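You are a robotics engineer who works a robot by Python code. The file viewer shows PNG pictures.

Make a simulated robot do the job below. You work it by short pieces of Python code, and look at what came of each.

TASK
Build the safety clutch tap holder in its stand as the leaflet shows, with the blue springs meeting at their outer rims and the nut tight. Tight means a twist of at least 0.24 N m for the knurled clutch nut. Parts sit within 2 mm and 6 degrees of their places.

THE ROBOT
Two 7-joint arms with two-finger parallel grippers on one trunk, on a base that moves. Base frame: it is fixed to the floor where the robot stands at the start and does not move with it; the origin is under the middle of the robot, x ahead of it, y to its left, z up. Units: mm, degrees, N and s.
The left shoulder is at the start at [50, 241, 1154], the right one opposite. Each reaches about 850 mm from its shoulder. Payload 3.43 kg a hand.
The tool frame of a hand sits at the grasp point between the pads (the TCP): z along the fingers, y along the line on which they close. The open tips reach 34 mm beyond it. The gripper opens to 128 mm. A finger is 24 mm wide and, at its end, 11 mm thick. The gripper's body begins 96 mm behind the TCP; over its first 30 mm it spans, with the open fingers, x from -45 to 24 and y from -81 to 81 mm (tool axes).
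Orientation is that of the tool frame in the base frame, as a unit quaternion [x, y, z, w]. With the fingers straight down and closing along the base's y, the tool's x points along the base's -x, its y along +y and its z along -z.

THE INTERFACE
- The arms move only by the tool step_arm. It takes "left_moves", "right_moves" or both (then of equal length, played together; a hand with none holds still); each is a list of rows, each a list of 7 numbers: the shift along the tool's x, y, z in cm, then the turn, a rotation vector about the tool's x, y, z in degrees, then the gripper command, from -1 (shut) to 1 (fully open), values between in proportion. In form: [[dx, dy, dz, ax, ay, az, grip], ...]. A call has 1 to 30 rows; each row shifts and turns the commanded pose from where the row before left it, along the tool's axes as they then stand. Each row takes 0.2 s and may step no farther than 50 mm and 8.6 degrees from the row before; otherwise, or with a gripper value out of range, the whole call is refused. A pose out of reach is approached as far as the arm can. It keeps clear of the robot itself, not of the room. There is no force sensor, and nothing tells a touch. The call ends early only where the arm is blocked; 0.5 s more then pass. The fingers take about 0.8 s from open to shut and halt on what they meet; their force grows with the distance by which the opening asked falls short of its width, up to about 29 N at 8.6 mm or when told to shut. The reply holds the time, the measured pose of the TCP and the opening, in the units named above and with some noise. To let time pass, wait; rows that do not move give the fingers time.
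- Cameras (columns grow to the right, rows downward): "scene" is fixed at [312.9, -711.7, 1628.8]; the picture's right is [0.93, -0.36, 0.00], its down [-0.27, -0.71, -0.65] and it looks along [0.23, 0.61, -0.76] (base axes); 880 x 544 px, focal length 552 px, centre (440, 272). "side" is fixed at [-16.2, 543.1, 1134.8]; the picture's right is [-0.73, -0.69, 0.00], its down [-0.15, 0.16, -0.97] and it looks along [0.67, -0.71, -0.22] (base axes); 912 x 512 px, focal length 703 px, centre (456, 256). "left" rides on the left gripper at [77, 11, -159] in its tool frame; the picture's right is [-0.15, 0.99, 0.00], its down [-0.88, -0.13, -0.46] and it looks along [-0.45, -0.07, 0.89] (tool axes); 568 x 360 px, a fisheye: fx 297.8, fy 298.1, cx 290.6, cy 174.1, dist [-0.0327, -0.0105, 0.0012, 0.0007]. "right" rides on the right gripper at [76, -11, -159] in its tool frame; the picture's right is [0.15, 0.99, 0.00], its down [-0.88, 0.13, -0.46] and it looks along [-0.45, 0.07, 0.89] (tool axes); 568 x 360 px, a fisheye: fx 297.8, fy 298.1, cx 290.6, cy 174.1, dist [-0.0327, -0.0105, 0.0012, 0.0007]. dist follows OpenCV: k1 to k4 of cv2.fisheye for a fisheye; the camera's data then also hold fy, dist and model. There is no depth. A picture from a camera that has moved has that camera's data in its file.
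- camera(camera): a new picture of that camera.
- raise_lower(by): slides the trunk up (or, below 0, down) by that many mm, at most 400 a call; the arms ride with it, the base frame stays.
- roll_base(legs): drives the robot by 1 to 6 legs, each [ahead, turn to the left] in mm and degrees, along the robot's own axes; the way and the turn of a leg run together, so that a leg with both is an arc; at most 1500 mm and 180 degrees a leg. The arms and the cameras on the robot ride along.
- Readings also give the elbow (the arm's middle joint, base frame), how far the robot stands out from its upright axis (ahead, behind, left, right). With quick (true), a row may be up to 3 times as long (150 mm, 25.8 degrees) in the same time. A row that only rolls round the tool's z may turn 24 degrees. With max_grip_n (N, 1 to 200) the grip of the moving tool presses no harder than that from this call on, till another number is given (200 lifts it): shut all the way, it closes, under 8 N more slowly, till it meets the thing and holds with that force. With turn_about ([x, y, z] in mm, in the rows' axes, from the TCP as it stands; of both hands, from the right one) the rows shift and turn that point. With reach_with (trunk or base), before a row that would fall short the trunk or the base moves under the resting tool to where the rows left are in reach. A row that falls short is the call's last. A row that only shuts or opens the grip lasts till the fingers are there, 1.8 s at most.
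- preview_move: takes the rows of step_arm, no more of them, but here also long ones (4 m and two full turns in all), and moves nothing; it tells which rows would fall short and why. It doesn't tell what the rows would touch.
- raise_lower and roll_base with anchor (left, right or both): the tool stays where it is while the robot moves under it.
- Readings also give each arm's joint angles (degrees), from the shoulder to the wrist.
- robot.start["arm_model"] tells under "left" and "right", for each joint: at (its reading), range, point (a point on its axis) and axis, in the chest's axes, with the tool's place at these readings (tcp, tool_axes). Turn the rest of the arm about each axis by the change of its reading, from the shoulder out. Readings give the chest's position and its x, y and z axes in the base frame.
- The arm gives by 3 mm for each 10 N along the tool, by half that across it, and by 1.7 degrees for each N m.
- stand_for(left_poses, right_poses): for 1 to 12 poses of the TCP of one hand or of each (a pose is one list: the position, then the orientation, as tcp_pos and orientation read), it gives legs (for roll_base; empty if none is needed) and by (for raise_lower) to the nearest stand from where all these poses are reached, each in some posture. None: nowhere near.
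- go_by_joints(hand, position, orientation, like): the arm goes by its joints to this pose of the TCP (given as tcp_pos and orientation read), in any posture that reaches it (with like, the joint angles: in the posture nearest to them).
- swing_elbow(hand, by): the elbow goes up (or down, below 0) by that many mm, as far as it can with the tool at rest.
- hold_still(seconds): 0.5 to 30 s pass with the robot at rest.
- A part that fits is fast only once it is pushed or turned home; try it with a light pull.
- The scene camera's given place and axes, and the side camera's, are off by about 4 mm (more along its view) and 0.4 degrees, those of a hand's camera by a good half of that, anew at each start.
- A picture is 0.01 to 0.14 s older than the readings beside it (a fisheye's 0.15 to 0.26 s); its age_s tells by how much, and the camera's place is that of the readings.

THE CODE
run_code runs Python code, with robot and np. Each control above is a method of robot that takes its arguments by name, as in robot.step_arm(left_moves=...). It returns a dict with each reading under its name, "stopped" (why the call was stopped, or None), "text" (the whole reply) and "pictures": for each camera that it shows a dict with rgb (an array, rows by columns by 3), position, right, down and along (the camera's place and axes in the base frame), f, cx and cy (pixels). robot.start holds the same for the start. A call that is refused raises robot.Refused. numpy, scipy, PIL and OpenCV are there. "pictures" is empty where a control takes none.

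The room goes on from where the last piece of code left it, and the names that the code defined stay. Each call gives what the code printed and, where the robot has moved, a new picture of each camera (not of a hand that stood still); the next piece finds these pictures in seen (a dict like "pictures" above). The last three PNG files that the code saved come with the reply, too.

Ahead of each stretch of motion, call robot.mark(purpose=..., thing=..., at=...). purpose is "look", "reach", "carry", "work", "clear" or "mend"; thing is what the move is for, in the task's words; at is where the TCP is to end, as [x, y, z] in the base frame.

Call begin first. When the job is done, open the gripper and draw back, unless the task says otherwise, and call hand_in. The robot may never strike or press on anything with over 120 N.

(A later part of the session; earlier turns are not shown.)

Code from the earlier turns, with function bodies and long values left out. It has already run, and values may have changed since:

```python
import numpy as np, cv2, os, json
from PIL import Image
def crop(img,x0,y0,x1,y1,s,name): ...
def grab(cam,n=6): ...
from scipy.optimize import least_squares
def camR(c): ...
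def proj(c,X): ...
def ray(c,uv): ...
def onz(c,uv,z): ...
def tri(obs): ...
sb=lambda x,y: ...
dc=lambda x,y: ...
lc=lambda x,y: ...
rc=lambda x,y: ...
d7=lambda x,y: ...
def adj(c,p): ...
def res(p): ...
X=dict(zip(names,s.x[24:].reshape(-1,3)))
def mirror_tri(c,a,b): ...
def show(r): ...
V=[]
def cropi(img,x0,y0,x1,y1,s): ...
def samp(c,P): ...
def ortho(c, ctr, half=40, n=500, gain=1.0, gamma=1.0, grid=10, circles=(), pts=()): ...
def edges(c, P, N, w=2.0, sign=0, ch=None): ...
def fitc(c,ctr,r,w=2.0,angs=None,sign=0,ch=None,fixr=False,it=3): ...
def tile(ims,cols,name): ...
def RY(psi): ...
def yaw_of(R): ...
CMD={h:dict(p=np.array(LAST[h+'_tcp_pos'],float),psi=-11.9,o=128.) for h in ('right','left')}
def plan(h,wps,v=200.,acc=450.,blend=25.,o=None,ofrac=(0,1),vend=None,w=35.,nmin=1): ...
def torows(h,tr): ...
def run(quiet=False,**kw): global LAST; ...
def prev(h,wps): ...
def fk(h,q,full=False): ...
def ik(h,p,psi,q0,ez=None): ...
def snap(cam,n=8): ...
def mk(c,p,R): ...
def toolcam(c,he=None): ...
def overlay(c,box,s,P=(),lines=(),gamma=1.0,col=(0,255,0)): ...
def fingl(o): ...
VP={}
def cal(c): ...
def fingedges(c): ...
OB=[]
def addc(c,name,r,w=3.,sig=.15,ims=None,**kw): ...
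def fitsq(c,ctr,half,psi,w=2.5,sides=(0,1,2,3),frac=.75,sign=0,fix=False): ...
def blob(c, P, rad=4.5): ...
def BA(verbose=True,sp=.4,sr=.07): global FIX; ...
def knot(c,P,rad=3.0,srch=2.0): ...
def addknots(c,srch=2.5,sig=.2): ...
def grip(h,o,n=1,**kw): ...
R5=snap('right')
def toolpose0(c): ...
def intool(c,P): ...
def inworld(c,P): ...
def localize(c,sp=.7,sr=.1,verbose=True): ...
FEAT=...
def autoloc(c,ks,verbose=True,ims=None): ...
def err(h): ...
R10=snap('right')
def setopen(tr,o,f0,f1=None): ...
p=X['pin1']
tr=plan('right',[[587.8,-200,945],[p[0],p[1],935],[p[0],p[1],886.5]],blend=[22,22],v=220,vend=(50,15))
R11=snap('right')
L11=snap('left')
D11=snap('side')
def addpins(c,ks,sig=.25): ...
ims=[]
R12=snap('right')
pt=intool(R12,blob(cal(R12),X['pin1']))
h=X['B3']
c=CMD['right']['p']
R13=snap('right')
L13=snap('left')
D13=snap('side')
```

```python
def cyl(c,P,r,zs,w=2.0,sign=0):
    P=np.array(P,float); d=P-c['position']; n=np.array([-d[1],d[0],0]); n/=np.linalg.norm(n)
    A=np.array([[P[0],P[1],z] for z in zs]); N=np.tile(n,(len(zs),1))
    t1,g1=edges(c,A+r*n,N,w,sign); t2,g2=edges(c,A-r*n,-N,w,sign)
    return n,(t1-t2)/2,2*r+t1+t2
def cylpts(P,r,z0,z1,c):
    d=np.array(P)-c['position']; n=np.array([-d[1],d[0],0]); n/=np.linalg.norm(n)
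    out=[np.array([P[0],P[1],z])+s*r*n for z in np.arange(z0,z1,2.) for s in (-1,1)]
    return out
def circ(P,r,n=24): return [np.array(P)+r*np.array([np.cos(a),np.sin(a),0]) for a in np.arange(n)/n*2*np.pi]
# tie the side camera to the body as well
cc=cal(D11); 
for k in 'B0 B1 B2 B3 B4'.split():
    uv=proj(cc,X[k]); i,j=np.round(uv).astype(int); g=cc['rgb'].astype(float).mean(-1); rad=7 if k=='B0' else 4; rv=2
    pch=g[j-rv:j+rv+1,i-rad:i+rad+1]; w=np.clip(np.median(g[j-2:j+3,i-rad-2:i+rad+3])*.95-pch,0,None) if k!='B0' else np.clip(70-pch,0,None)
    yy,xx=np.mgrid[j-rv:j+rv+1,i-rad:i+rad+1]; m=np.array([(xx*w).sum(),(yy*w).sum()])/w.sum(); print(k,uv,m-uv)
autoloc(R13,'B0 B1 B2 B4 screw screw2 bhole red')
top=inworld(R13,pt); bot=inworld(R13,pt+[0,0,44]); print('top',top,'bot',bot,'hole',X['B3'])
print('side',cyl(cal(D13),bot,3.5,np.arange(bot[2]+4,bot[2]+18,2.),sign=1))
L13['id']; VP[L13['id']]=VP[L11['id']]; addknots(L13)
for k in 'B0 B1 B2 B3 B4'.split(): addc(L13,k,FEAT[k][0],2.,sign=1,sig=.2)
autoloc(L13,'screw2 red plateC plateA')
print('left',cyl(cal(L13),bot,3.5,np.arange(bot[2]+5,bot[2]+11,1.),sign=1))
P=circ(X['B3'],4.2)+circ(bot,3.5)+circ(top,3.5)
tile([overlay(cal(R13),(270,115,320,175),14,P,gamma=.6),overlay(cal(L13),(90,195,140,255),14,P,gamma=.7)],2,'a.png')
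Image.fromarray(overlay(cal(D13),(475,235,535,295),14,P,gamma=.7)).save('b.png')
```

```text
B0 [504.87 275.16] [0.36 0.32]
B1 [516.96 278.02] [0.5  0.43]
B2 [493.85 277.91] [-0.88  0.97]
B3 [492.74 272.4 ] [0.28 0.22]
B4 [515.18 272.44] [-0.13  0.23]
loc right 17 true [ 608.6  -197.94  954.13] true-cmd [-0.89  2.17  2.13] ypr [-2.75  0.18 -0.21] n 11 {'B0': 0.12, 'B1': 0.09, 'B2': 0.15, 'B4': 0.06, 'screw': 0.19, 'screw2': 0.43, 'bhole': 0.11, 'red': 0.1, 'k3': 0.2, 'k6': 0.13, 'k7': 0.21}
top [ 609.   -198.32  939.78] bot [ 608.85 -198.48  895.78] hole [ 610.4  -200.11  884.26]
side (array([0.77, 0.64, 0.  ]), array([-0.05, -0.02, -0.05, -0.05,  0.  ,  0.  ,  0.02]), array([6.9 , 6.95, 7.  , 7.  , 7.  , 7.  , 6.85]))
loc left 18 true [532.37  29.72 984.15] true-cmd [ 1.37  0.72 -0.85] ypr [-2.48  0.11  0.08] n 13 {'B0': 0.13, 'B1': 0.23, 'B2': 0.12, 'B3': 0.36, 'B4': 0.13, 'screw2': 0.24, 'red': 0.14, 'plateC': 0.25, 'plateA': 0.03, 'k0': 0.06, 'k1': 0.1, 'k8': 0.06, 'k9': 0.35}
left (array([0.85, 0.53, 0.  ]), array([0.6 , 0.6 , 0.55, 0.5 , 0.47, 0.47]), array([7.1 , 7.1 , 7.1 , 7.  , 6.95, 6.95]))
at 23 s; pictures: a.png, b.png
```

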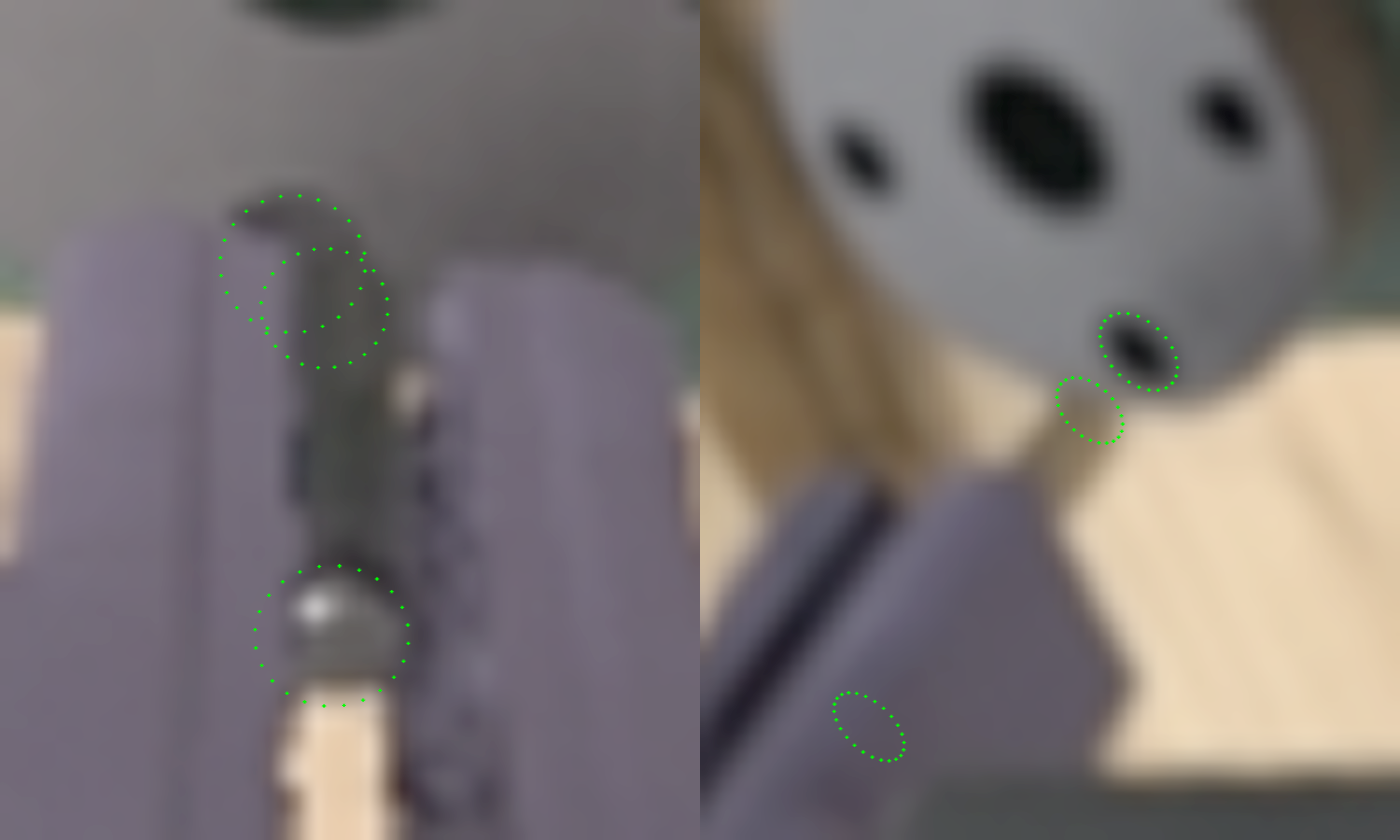

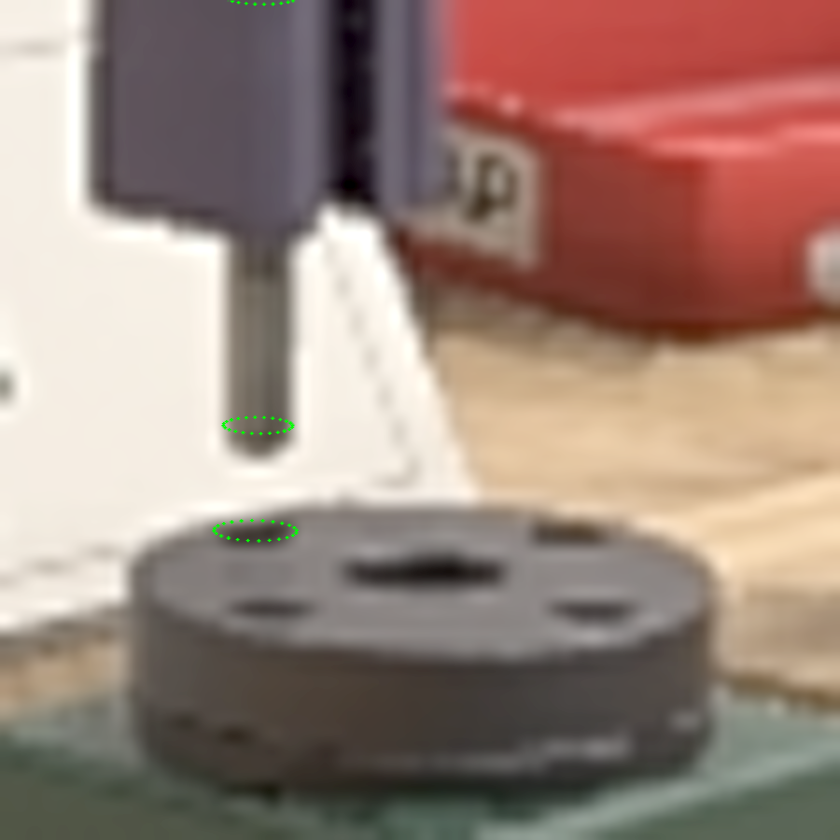

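```python
def shift(h,d,**kw):
    return run(**{h:plan(h,[CMD[h]['p']+np.array(d,float)],**kw)})
shift('right',[1.25,-1.6,-7],v=35)
def pincheck(hole,feats):
    c=snap('right',6); autoloc(c,feats); bot=inworld(c,pt+[0,0,46]); d=snap('side',3)
    n,o,w=cyl(cal(d),bot,3.5,np.arange(bot[2]+5,bot[2]+18,2.),sign=1)
    print('bot-hole',bot-X[hole],'side off',np.median(o).round(2),'w',np.median(w).round(1)); return c,d,bot
c,d,bot=pincheck('B3','B0 B1 B2 B4 screw screw2 bhole red')
```

```text
right t 23.8 cmd [ 610.75 -201.71  945.  ] -2.6 err [-1.15  1.71  0.6 ] ypr [-2.75  0.23 -0.12] open 6.5 J [100.8, 25.0, -99.0, 92.7, -80.3, 85.4, -122.7] chest [166.5, -16.2, 1152.6]
loc right 19 true [ 609.43 -200.49  945.82] true-cmd [-1.32  1.22  0.82] ypr [-2.67  0.22 -0.21] n 11 {'B0': 0.18, 'B1': 0.06, 'B2': 0.05, 'B4': 0.18, 'screw': 0.28, 'screw2': 0.21, 'bhole': 0.07, 'red': 0.12, 'k3': 0.22, 'k6': 0.07, 'k7': 0.27}
bot-hole [-0.76 -0.92  1.21] side off 1.0 w 6.9
at 24 s; pictures: scene, right, side
```

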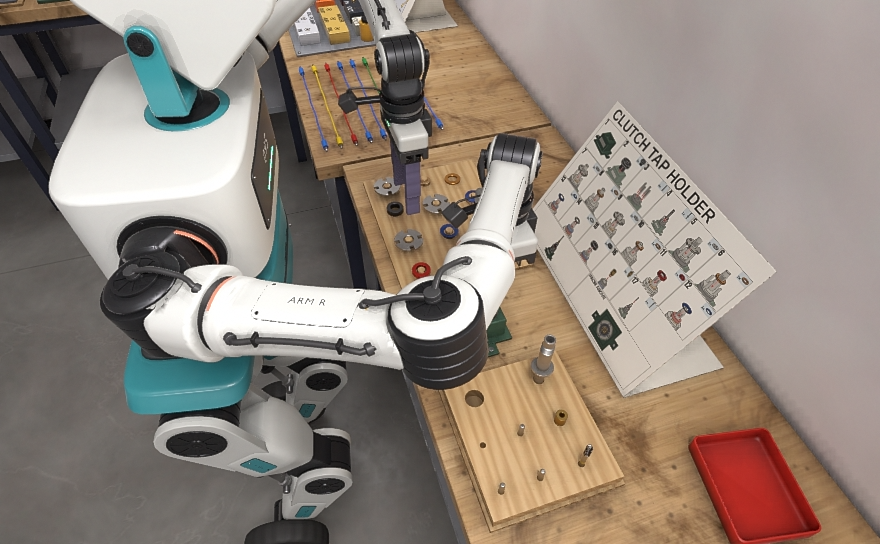

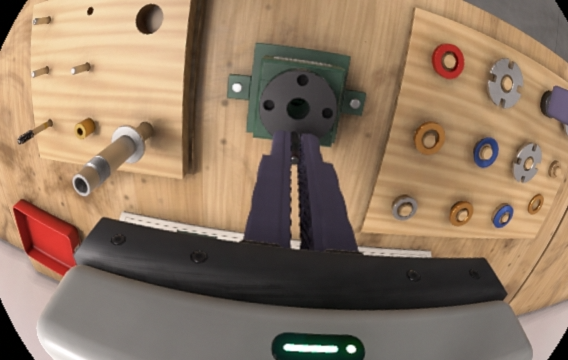

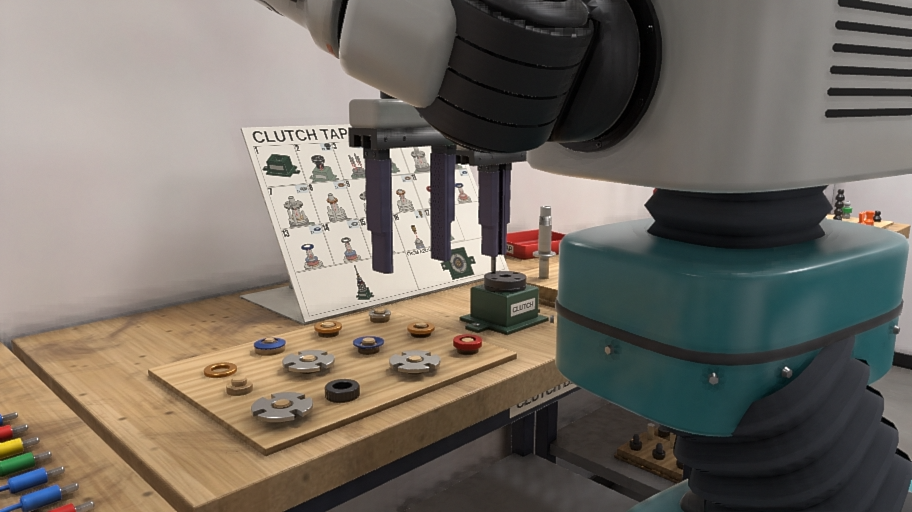

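```python
robot.mark(purpose='work',thing='drive pin',at=[610,-200,930])
p=CMD['right']['p']
run(right=plan('right',[p+[.5,.7,-1],p+[.5,.7,-9]],v=25,blend=1))
c,d,bot=pincheck('B3','B0 B1 B2 B4 screw screw2 bhole red')
if VP[c['id']][0][2]-c['cp'][2]<2.6:
    shift('right',[0,0,-11],v=25)
    c,d,bot=pincheck('B3','B0 B1 B2 B4 screw screw2 bhole red')
P=circ(X['B3'],4.2)+circ(bot,3.5)+circ(inworld(c,pt),3.5)
tile([overlay(cal(c),(270,115,330,175),12,P,gamma=.6),overlay(cal(d),(475,235,535,295),12,P,gamma=.7)],2,'a.png')
```

```text
right t 24.8 cmd [ 611.25 -201.01  936.  ] -2.6 err [-0.05  0.81  0.6 ] ypr [-2.75  0.23 -0.01] open 6.5 J [99.8, 24.9, -99.4, 92.6, -81.2, 84.5, -122.6] chest [166.5, -16.3, 1152.6]
loc right 20 true [ 610.02 -200.55  937.39] true-cmd [-1.23  0.46  1.39] ypr [-2.65 -0.19 -0.26] n 11 {'B0': 0.31, 'B1': 0.08, 'B2': 0.17, 'B4': 0.16, 'screw': 0.16, 'screw2': 0.35, 'bhole': 0.53, 'red': 0.82, 'k3': 0.15, 'k6': 0.28, 'k7': 0.37}
bot-hole [ 0.26 -1.05 -7.22] side off 1.37 w 7.1
right t 25.7 cmd [ 611.25 -201.01  925.  ] -2.6 err [-1.15 -0.09  8.  ] ypr [-2.86  0.11 -0.  ] open 6.5 J [99.4, 24.8, -99.6, 92.5, -81.7, 84.2, -122.6] chest [165.3, -17.2, 1152.7]
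loc right 21 true [ 609.91 -200.35  933.06] true-cmd [-1.33  0.66  8.06] ypr [-2.75 -0.38 -0.38] n 12 {'k2': 1.01, 'B0': 0.17, 'B1': 0.1, 'B2': 0.21, 'B4': 0.21, 'screw': 0.34, 'screw2': 0.41, 'bhole': 0.62, 'red': 0.88, 'k3': 0.07, 'k6': 0.34, 'k7': 0.41}
bot-hole [  0.34  -1.   -11.54] side off 0.32 w 6.5
at 26 s; pictures: scene, right, side, a.png
```

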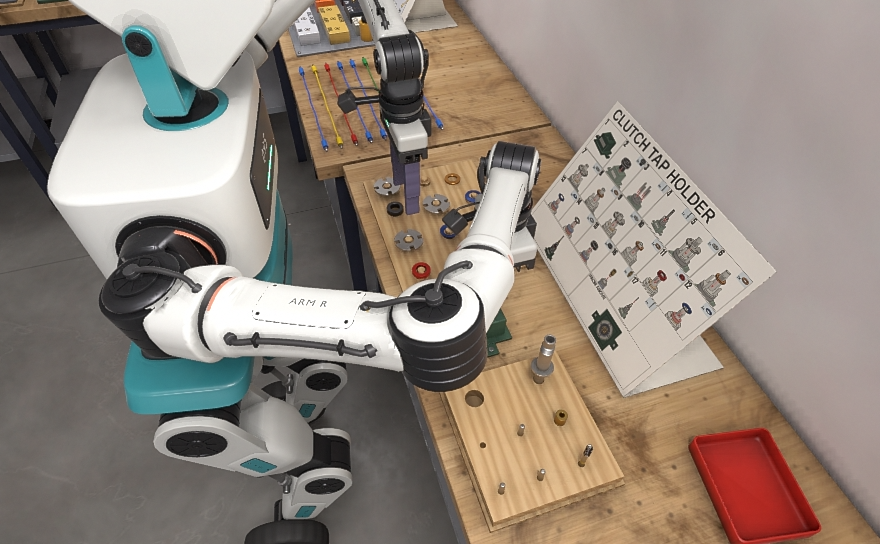

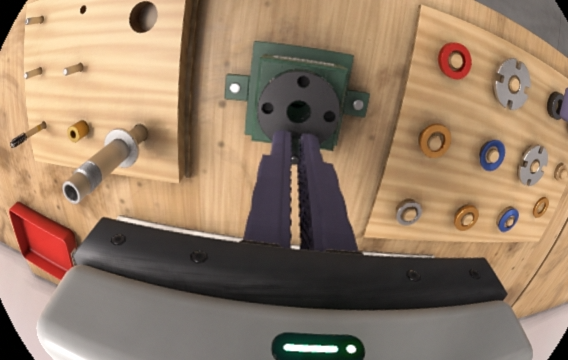

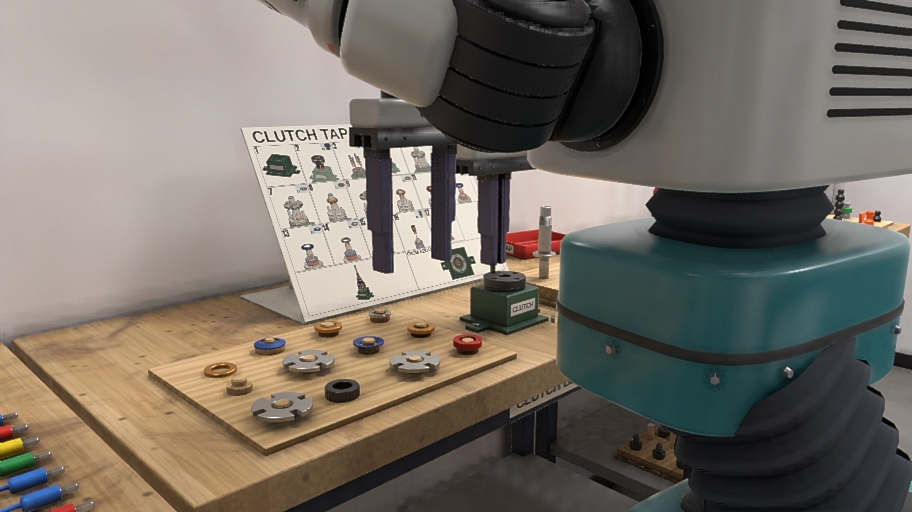

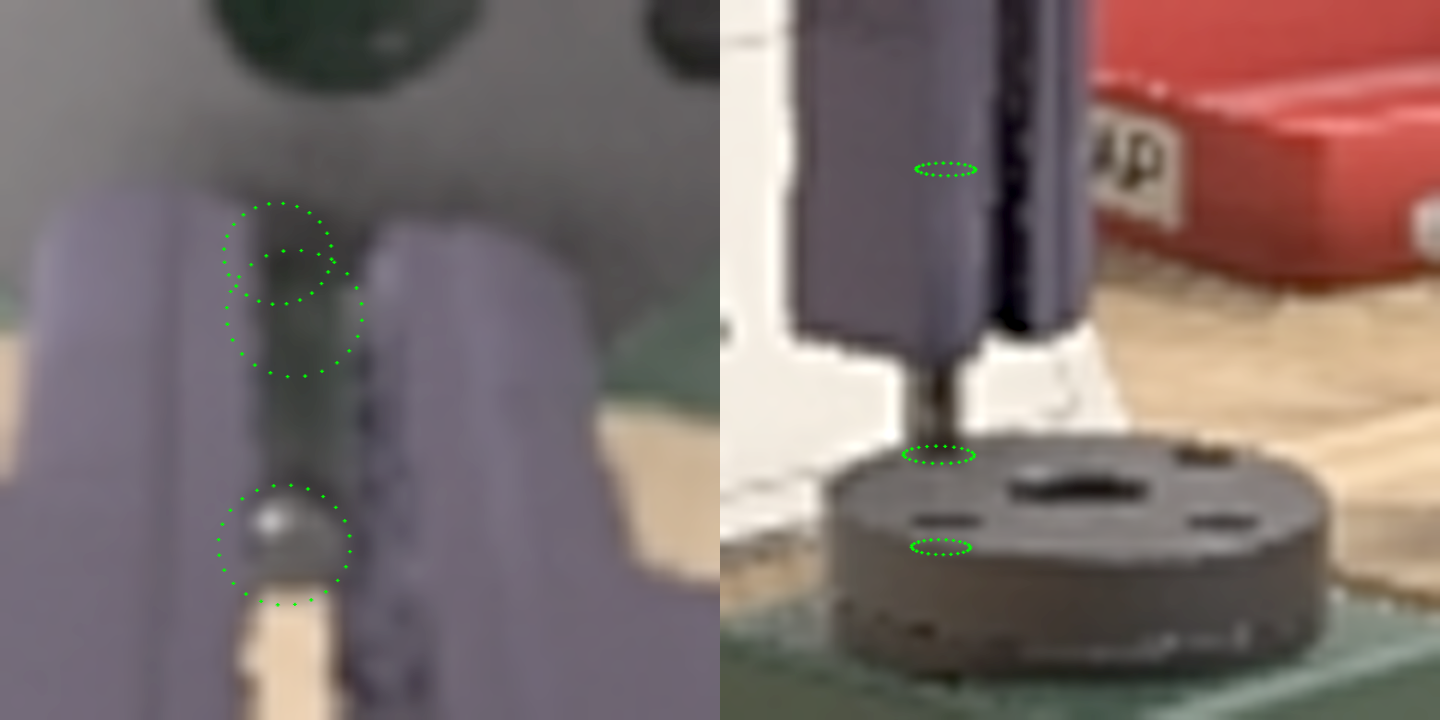

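```python
def bodynow(c,ks='B0 B1 B2 B4',static='screw screw2 bhole red',verbose=True):
    OB[:]=[o for o in OB if o[0] is not c]; autoloc(c,static,verbose); out={}
    for k in ks.split(): out[k]=fitc(cal(c),X[k],FEAT[k][0],2,sign=1)[0]-X[k]
    print({k:v[:2] for k,v in out.items()}); return out
for i in (17,19,20,21): bodynow(V[i])
run(right=plan('right',[[611.25,-201.0,936.5]],v=30))
c=snap('right'); c['load']=True; bodynow(c); d=snap('side',3)
P=circ(X['B3'],4.2)+circ(inworld(c,pt),3.5)
tile([overlay(cal(c),(270,115,330,175),12,P,gamma=.6),overlay(cal(d),(475,235,535,295),12,P,gamma=.7)],2,'a.png')
```

```text
loc right 17 true [ 608.44 -198.72  954.03] true-cmd [-1.06  1.39  2.03] ypr [-2.72  0.14  0.03] n 7 {'screw': 0.17, 'screw2': 0.22, 'bhole': 0.14, 'red': 0.24, 'k3': 0.05, 'k6': 0.26, 'k7': 0.12}
{'B0': array([-0.05, -0.57]), 'B1': array([-0.14, -0.58]), 'B2': array([-0.23, -0.55]), 'B4': array([-0.16, -0.53])}
loc right 19 true [ 609.29 -201.05  945.79] true-cmd [-1.46  0.66  0.79] ypr [-2.65  0.17 -0.03] n 7 {'screw': 0.28, 'screw2': 0.1, 'bhole': 0.09, 'red': 0.22, 'k3': 0.1, 'k6': 0.14, 'k7': 0.19}
{'B0': array([ 0.03, -0.42]), 'B1': array([-0.12, -0.42]), 'B2': array([-0.12, -0.41]), 'B4': array([-0.24, -0.43])}
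loc right 20 true [ 610.99 -201.2   937.24] true-cmd [-0.26 -0.18  1.24] ypr [-2.68  0.17 -0.05] n 7 {'screw': 0.15, 'screw2': 0.07, 'bhole': 0.14, 'red': 0.27, 'k3': 0.1, 'k6': 0.1, 'k7': 0.12}
{'B0': array([ 0.89, -0.43]), 'B1': array([ 0.71, -0.45]), 'B2': array([ 0.75, -0.52]), 'B4': array([ 0.73, -0.47])}
loc right 21 true [ 611.14 -201.13  932.76] true-cmd [-0.11 -0.12  7.76] ypr [-2.76  0.08 -0.08] n 7 {'screw': 0.06, 'screw2': 0.12, 'bhole': 0.09, 'red': 0.2, 'k3': 0.01, 'k6': 0.07, 'k7': 0.08}
{'B0': array([ 0.94, -0.53]), 'B1': array([ 0.93, -0.54]), 'B2': array([ 0.97, -0.61]), 'B4': array([ 0.91, -0.58])}
right t 26.7 cmd [ 611.25 -201.    936.5 ] -2.6 err [0.95 1.5  0.6 ] ypr [-2.75  0.23 -0.12] open 6.5 J [99.7, 24.7, -99.2, 92.3, -81.2, 84.8, -122.6] chest [167.2, -17.1, 1153.1]
loc right 22 true [ 611.32 -200.16  934.12] true-cmd [ 0.07  0.84 -2.38] ypr [-2.72  0.29 -0.06] n 7 {'screw': 0.22, 'screw2': 0.17, 'bhole': 0.08, 'red': 0.14, 'k3': 0.06, 'k6': 0.04, 'k7': 0.09}
{'B0': array([ 1.04, -0.52]), 'B1': array([ 0.96, -0.49]), 'B2': array([ 1.02, -0.53]), 'B4': array([ 0.94, -0.55])}
at 27 s; pictures: scene, right, side, a.png
```

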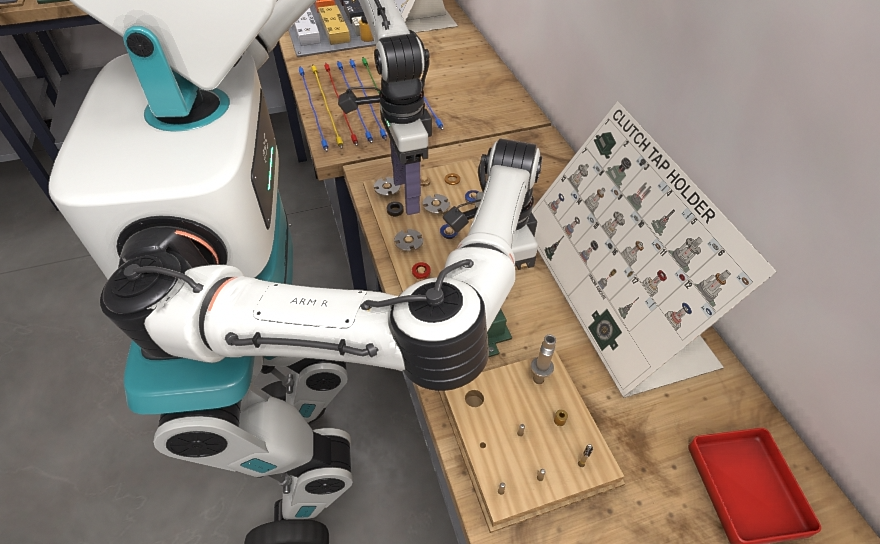

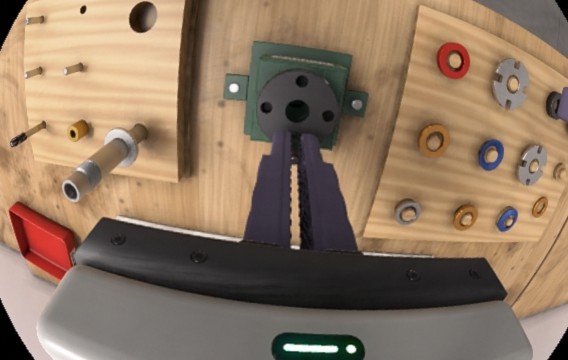

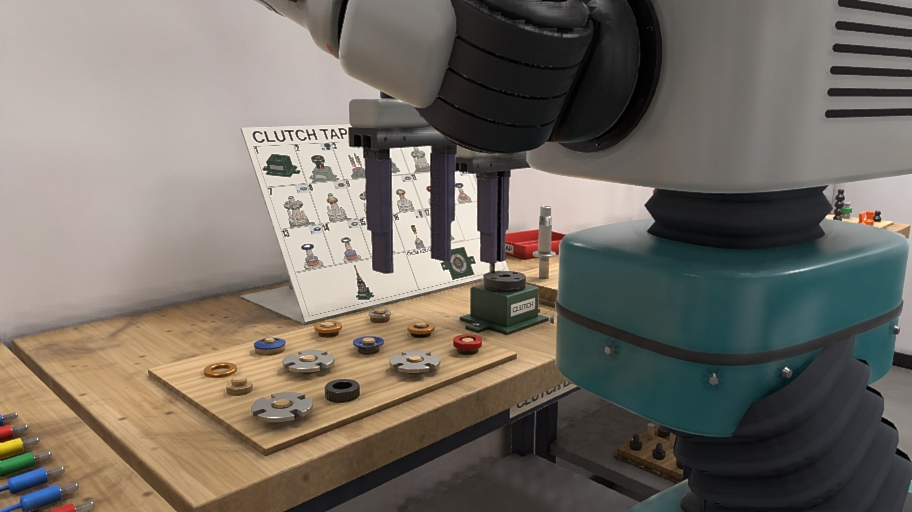

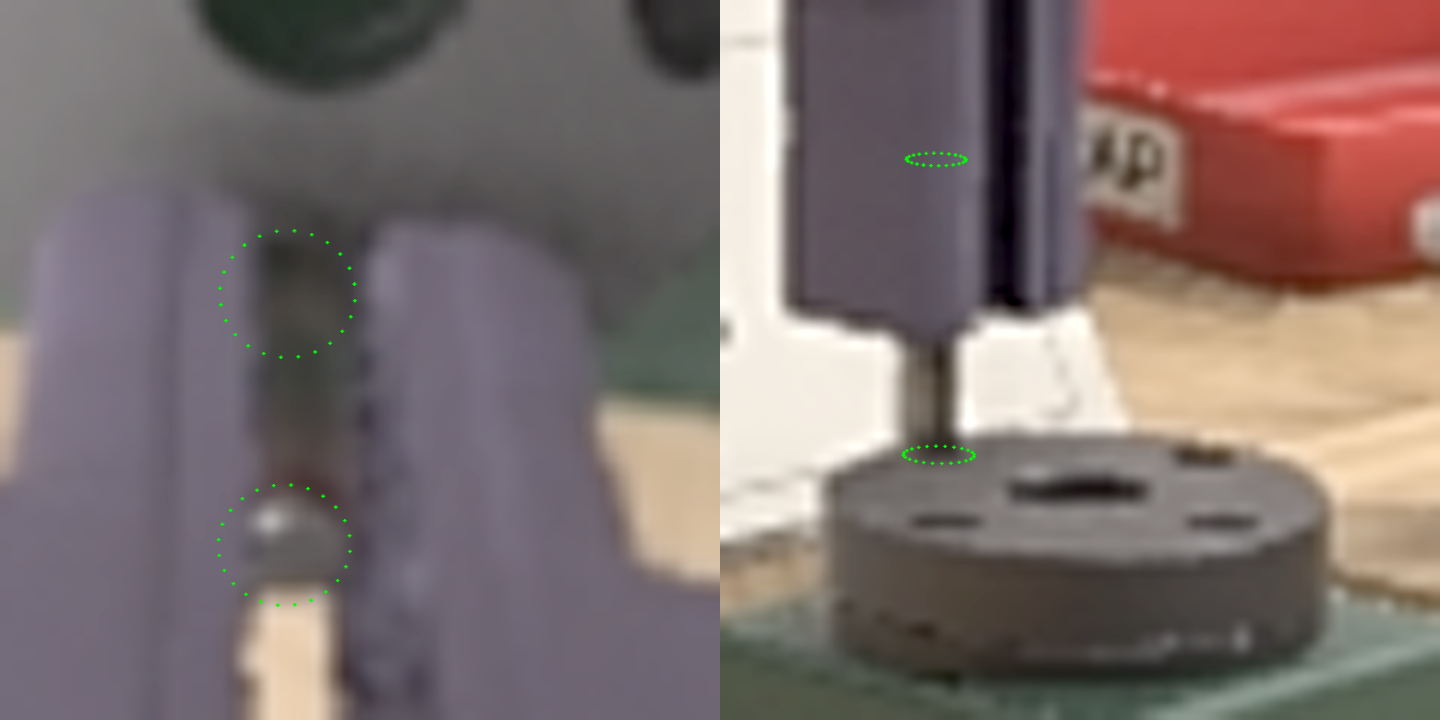

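```python
run(right=plan('right',[[611.25,-201.0,939.5]],v=30))
c=snap('right'); c['load']=True; bodynow(c); d=snap('side',3)
P=circ(X['B3'],4.2)+circ(inworld(c,pt),3.5)
tile([overlay(cal(c),(270,115,330,175),12,P,gamma=.6),overlay(cal(d),(475,235,535,295),12,P,gamma=.7)],2,'a.png')
```

```text
right t 27.1 cmd [ 611.25 -201.    939.5 ] -2.6 err [-0.25 -0.3  -0.9 ] ypr [-2.86  0.46 -0.13] open 6.5 J [99.8, 24.6, -99.0, 92.0, -80.8, 85.2, -122.9] chest [167.1, -17.2, 1153.2]
loc right 23 true [ 611.5  -200.38  936.78] true-cmd [ 0.25  0.62 -2.72] ypr [-2.69  0.45 -0.07] n 7 {'screw': 0.12, 'screw2': 0.19, 'bhole': 0.07, 'red': 0.13, 'k3': 0.05, 'k6': 0.06, 'k7': 0.11}
{'B0': array([ 1.13, -0.4 ]), 'B1': array([ 0.91, -0.4 ]), 'B2': array([ 1.03, -0.46]), 'B4': array([ 0.94, -0.48])}
at 27 s; pictures: scene, side, a.png
```

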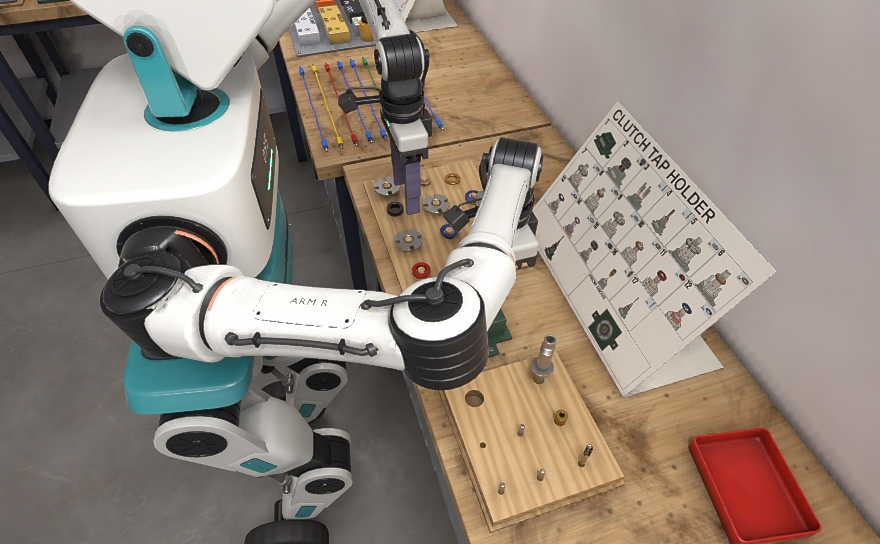

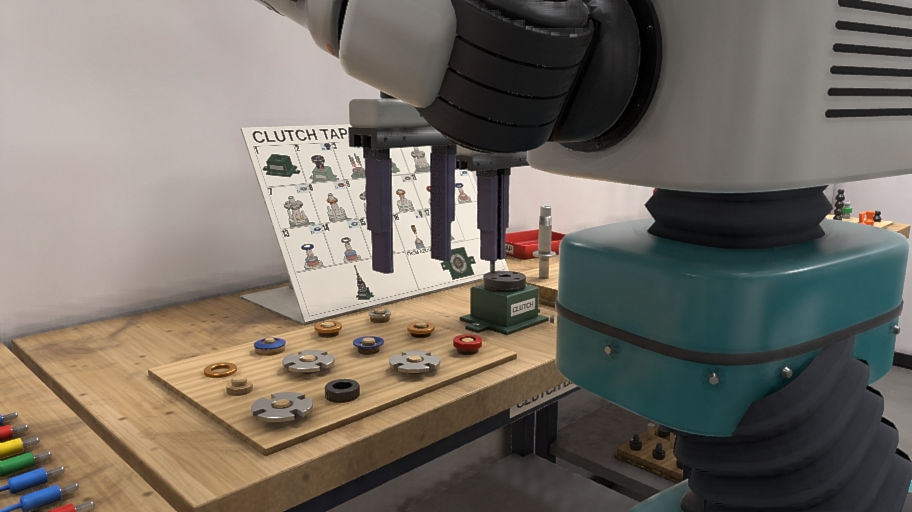

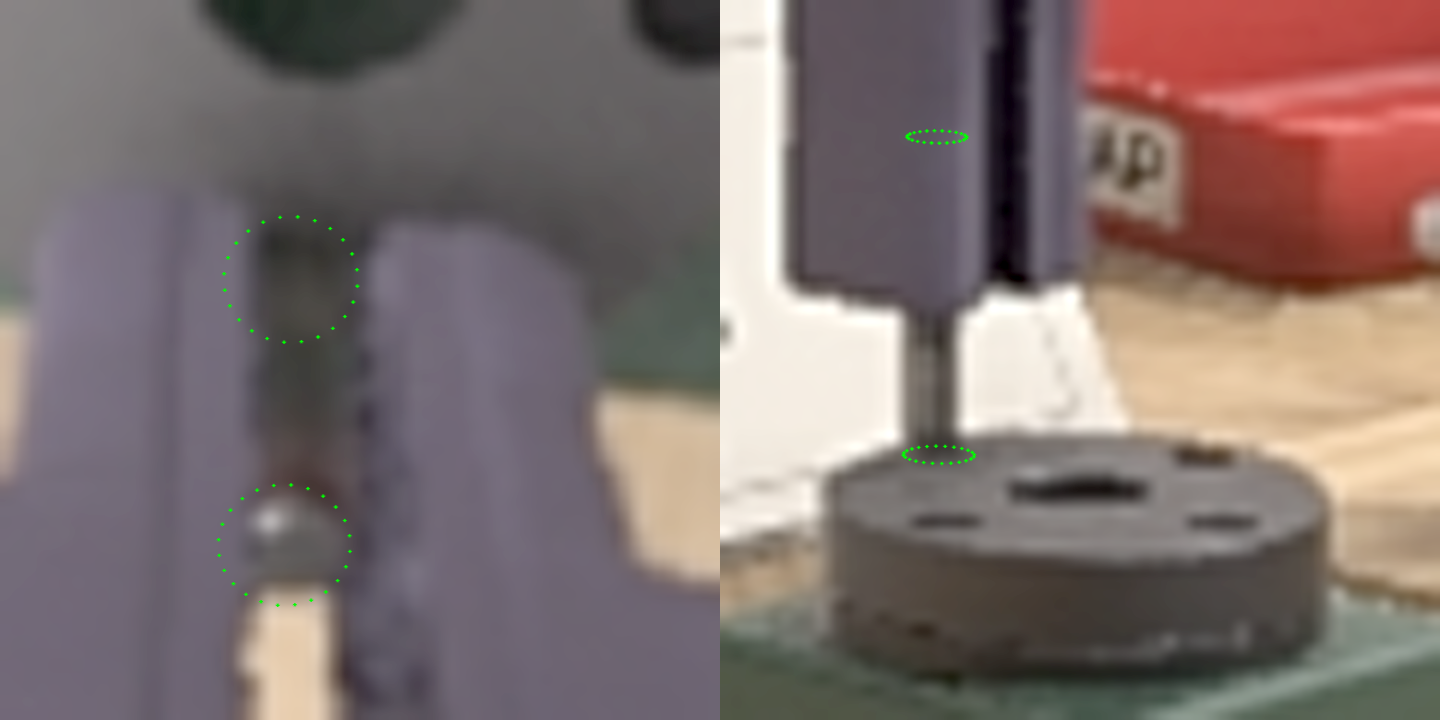

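```python
run(right=plan('right',[[611.0,-200.4,927.0]],v=30))
c=snap('right'); c['load']=True; bodynow(c)
robot.mark(purpose='clear',thing='drive pin',at=[611,-200,965])
p=CMD['right']['p']
run(right=[(p+[0,0,2.5],-2.6,0),(p+[0,0,4.5],-2.6,0),(p+[0,0,5],-2.6,24),(p+[0,0,5],-2.6,24),(p+[0,0,5],-2.6,24)])
c=snap('right'); c['load']=True; bodynow(c); d=snap('side',3)
P=circ(X['B3']+[1,-.5,0],4.2)+circ(X['B3']+[1,-.5,34],3.5)
tile([overlay(cal(c),(265,115,325,175),12,P,gamma=.6),overlay(cal(d),(475,235,535,295),12,P,gamma=.7)],2,'a.png')
```

```text
right t 27.9 cmd [ 611.  -200.4  927. ] -2.6 err [0.1 0.8 6.8] ypr [-2.86 -0.12 -0.11] open 6.5 J [99.3, 24.8, -99.4, 92.6, -81.9, 84.3, -122.3] chest [166.5, -18.6, 1152.7]
loc right 24 true [ 610.81 -200.19  933.19] true-cmd [-0.19  0.21  6.19] ypr [-2.75 -0.03 -0.07] n 7 {'screw': 0.13, 'screw2': 0.04, 'bhole': 0.18, 'red': 0.19, 'k3': 0.21, 'k6': 0.08, 'k7': 0.07}
{'B0': array([ 0.75, -0.51]), 'B1': array([ 0.66, -0.4 ]), 'B2': array([ 0.72, -0.47]), 'B4': array([ 0.73, -0.52])}
right t 29.4 cmd [ 611.  -200.4  932. ] -2.6 err [-2.2 -0.5  0.1] ypr [-2.41 -0.   -0.11] open 23.8 J [99.3, 24.9, -99.4, 93.2, -82.0, 84.3, -122.4] chest [167.9, -18.3, 1152.8]
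loc right 25 true [ 609.96 -199.93  932.08] true-cmd [-1.04  0.47  0.08] ypr [-2.32 -0.01 -0.11] n 7 {'screw': 0.09, 'screw2': 0.07, 'bhole': 0.05, 'red': 0.09, 'k3': 0.03, 'k6': 0.05, 'k7': 0.07}
{'B0': array([ 1.01, -0.55]), 'B1': array([ 1.09, -0.49]), 'B2': array([ 1.06, -0.59]), 'B4': array([ 0.87, -0.54])}
at 29 s; pictures: scene, right, side, a.png
```

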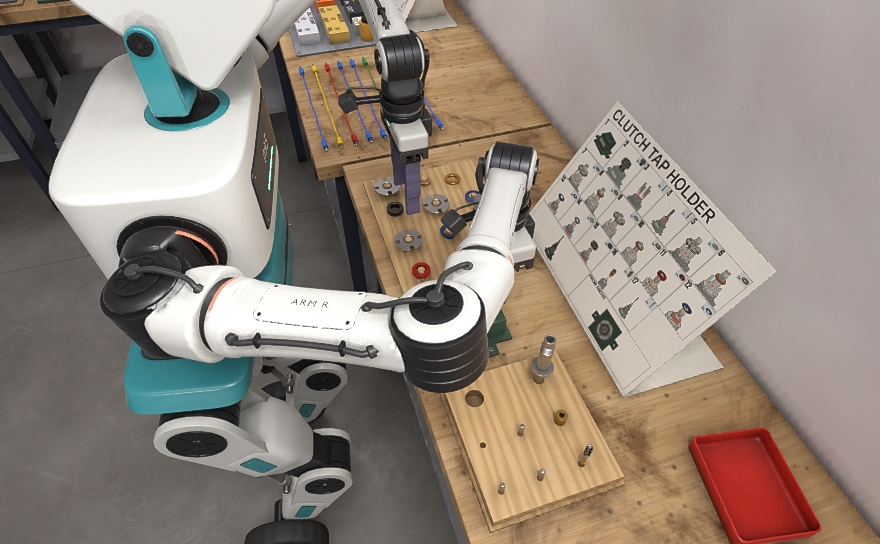

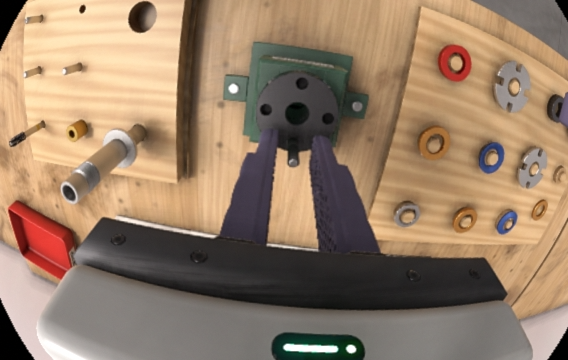

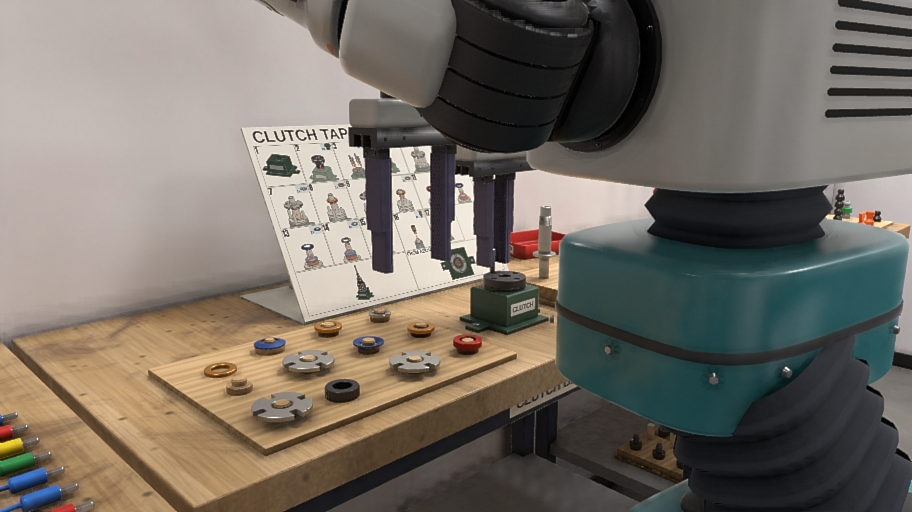

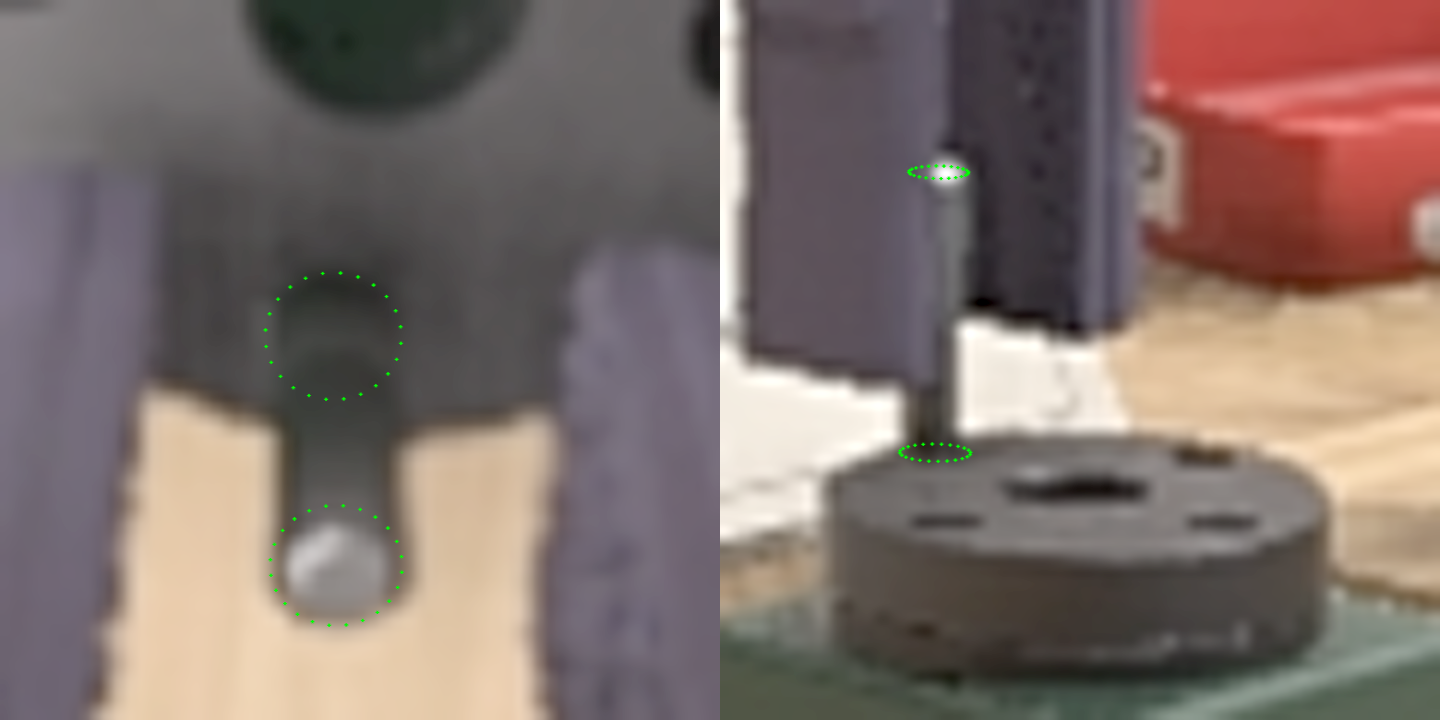

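```python
XB={k:X[k].copy() for k in 'B0 B1 B2 B3 B4'.split()}
BODY=[np.array([1.0,-.55]),0.0]
def bpos(k):
    a=np.radians(BODY[1]); Rm=np.array([[np.cos(a),-np.sin(a)],[np.sin(a),np.cos(a)]]); c0=XB['B0'][:2]
    return np.r_[c0+BODY[0]+Rm@(XB[k][:2]-c0),884.35]
def bodyfit(c,ks):
    ks=ks.split(); M=np.array([fitc(cal(c),bpos(k),FEAT[k][0],2,sign=1)[0][:2] for k in ks]); A=np.array([XB[k][:2]-XB['B0'][:2] for k in ks])
    def f(p):
        a=np.radians(p[2]); Rm=np.array([[np.cos(a),-np.sin(a)],[np.sin(a),np.cos(a)]]); return np.r_[(XB['B0'][:2]+p[:2]+A@Rm.T-M).ravel()/.1,(p[2]-BODY[1])/1.]
    s=least_squares(f,np.r_[BODY[0],BODY[1]]); BODY[0]=s.x[:2]; BODY[1]=s.x[2]; print('body',s.x,'res',np.abs(s.fun[:-1]).max()*.1)
def fetch_pin(name,others,first):
    global pt
    p=X[name]; c=CMD['right']['p']
    robot.mark(purpose='reach',thing='drive pin',at=[round(p[0]),round(p[1]),886])
    run(right=plan('right',[[c[0],c[1],985],[p[0],p[1],940],[p[0]+.3,p[1]-.3,886.5]],blend=[25,28],v=220,vend=(50,15)))
    a=snap('right',6); addpins(a,[name]+others); autoloc(a,'bhole'); pre=intool(a,X[name]); print('pin in tool',pre)
    if abs(pre[1])>2.5 or abs(pre[0])>4: return None
    grip('right',0)
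    b=snap('right',6); b['load']=True
    if others: addpins(b,others)
    autoloc(b,'bhole'); pt=intool(b,X[name]); print('gripped',pt); pt[1]=0
    return a,b
def carry_pin(hole,via=None):
    h=bpos(hole); c=CMD['right']['p']
    robot.mark(purpose='carry',thing='drive pin',at=[round(h[0]),round(h[1]),933])
    t=h-RY(-2.6)@(pt+[0,0,46])+[0.5,-.8,3.5]
    run(right=plan('right',[[c[0],c[1],962],[t[0],t[1],972],t],blend=[35,18],v=220,vend=(40,8)))
def hover_pin(hole,ks):
    c=snap('right',6); autoloc(c,'screw screw2 bhole red'); bodyfit(c,ks); bot=inworld(c,pt+[0,0,46]); d=snap('side',3); l=snap('left',6)
    VP[l['id']]=VP[L11['id']]; autoloc(l,'screw2 red plateC plateA',False)
    h=bpos(hole); print('bot-hole',bot-h)
    for nm,cc in (('side',d),('left',l)):
        n,o,w=cyl(cal(cc),bot,3.5,np.arange(bot[2]+6,bot[2]+16,1.),sign=0); print(nm,n,np.median(o).round(2),'w',np.median(w).round(1))
    P=circ(h,4.2)+circ(bot,3.5)+circ(inworld(c,pt),3.5); u=proj(cal(l),h).astype(int); v_=proj(cal(d),h).astype(int)
    tile([overlay(cal(c),(265,115,325,175),9,P,gamma=.6),overlay(cal(l),(u[0]-30,u[1]-20,u[0]+30,u[1]+40),9,P,gamma=.7),overlay(cal(d),(v_[0]-30,v_[1]-45,v_[0]+30,v_[1]+15),9,P,gamma=.7)],3,'a.png')
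    return bot-h
ab=fetch_pin('pin2',['pin3','pin4'],False)
if ab: carry_pin('B2'); e=hover_pin('B2','B0 B1 B4')
```

```text
right t 32.0 cmd [ 559.81 -419.37  886.5 ] -2.6 err [ 0.69  1.87 -3.3 ] ypr [-2.41 -0.   -0.11] open 23.8 J [96.8, 57.4, -104.4, 99.6, -88.0, 80.9, -148.0] chest [167.0, -17.9, 1151.5]
loc right 26 true [ 560.75 -418.78  885.23] true-cmd [ 0.94  0.59 -1.27] ypr [-2.4   0.11 -0.14] n 13 {'pin2': 0.25, 'pin3': 0.37, 'pin4': 0.05, 'k2': 0.98, 'k4': 0.71, 'bhole': 0.34, 'k0': 0.07, 'k1': 0.12, 'k3': 0.45, 'k7': 0.59, 'k8': 0.29, 'k9': 0.21, 'k10': 0.23}
pin in tool [ 1.2  -0.3  14.64]
right t 33.0 cmd [ 559.81 -419.37  886.5 ] -2.6 err [ 0.69  1.97 -3.3 ] ypr [-2.41 -0.   -0.11] open 6.1 J [96.8, 57.4, -104.4, 99.6, -88.0, 80.9, -148.0] chest [167.0, -17.8, 1151.5]
loc right 27 true [ 560.94 -418.78  883.9 ] true-cmd [ 1.13  0.59 -2.6 ] ypr [-2.34 -0.07 -0.14] n 9 {'pin3': 0.25, 'pin4': 0.49, 'bhole': 0.21, 'k0': 0.05, 'k1': 0.11, 'k3': 0.13, 'k7': 0.35, 'k8': 0.07, 'k9': 0.14}
gripped [ 1.43 -0.31 13.3 ]
right t 35.5 cmd [ 591.56 -178.18  947.15] -2.6 err [-0.36  0.18 -0.15] ypr [-2.52  0.11 -0.  ] open 6.1 J [100.7, 23.7, -98.1, 96.8, -80.5, 85.2, -117.4] chest [167.6, -17.7, 1153.3]
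loc right 28 true [ 591.13 -176.79  949.81] true-cmd [-0.43  1.39  2.65] ypr [-2.42  0.19  0.04] n 9 {'screw': 0.1, 'screw2': 0.23, 'bhole': 0.18, 'red': 0.2, 'k1': 0.03, 'k3': 0.08, 'k4': 0.62, 'k6': 0.13, 'k7': 0.24}
body [ 0.91 -0.49 -0.08] res 0.09673750962497252
bot-hole [-0.06  0.58  6.16]
side [0.77 0.64 0.  ] 0.72 w 9.5
left [0.86 0.52 0.  ] -0.21 w 10.0
at 36 s; pictures: scene, right, side, a.png
```

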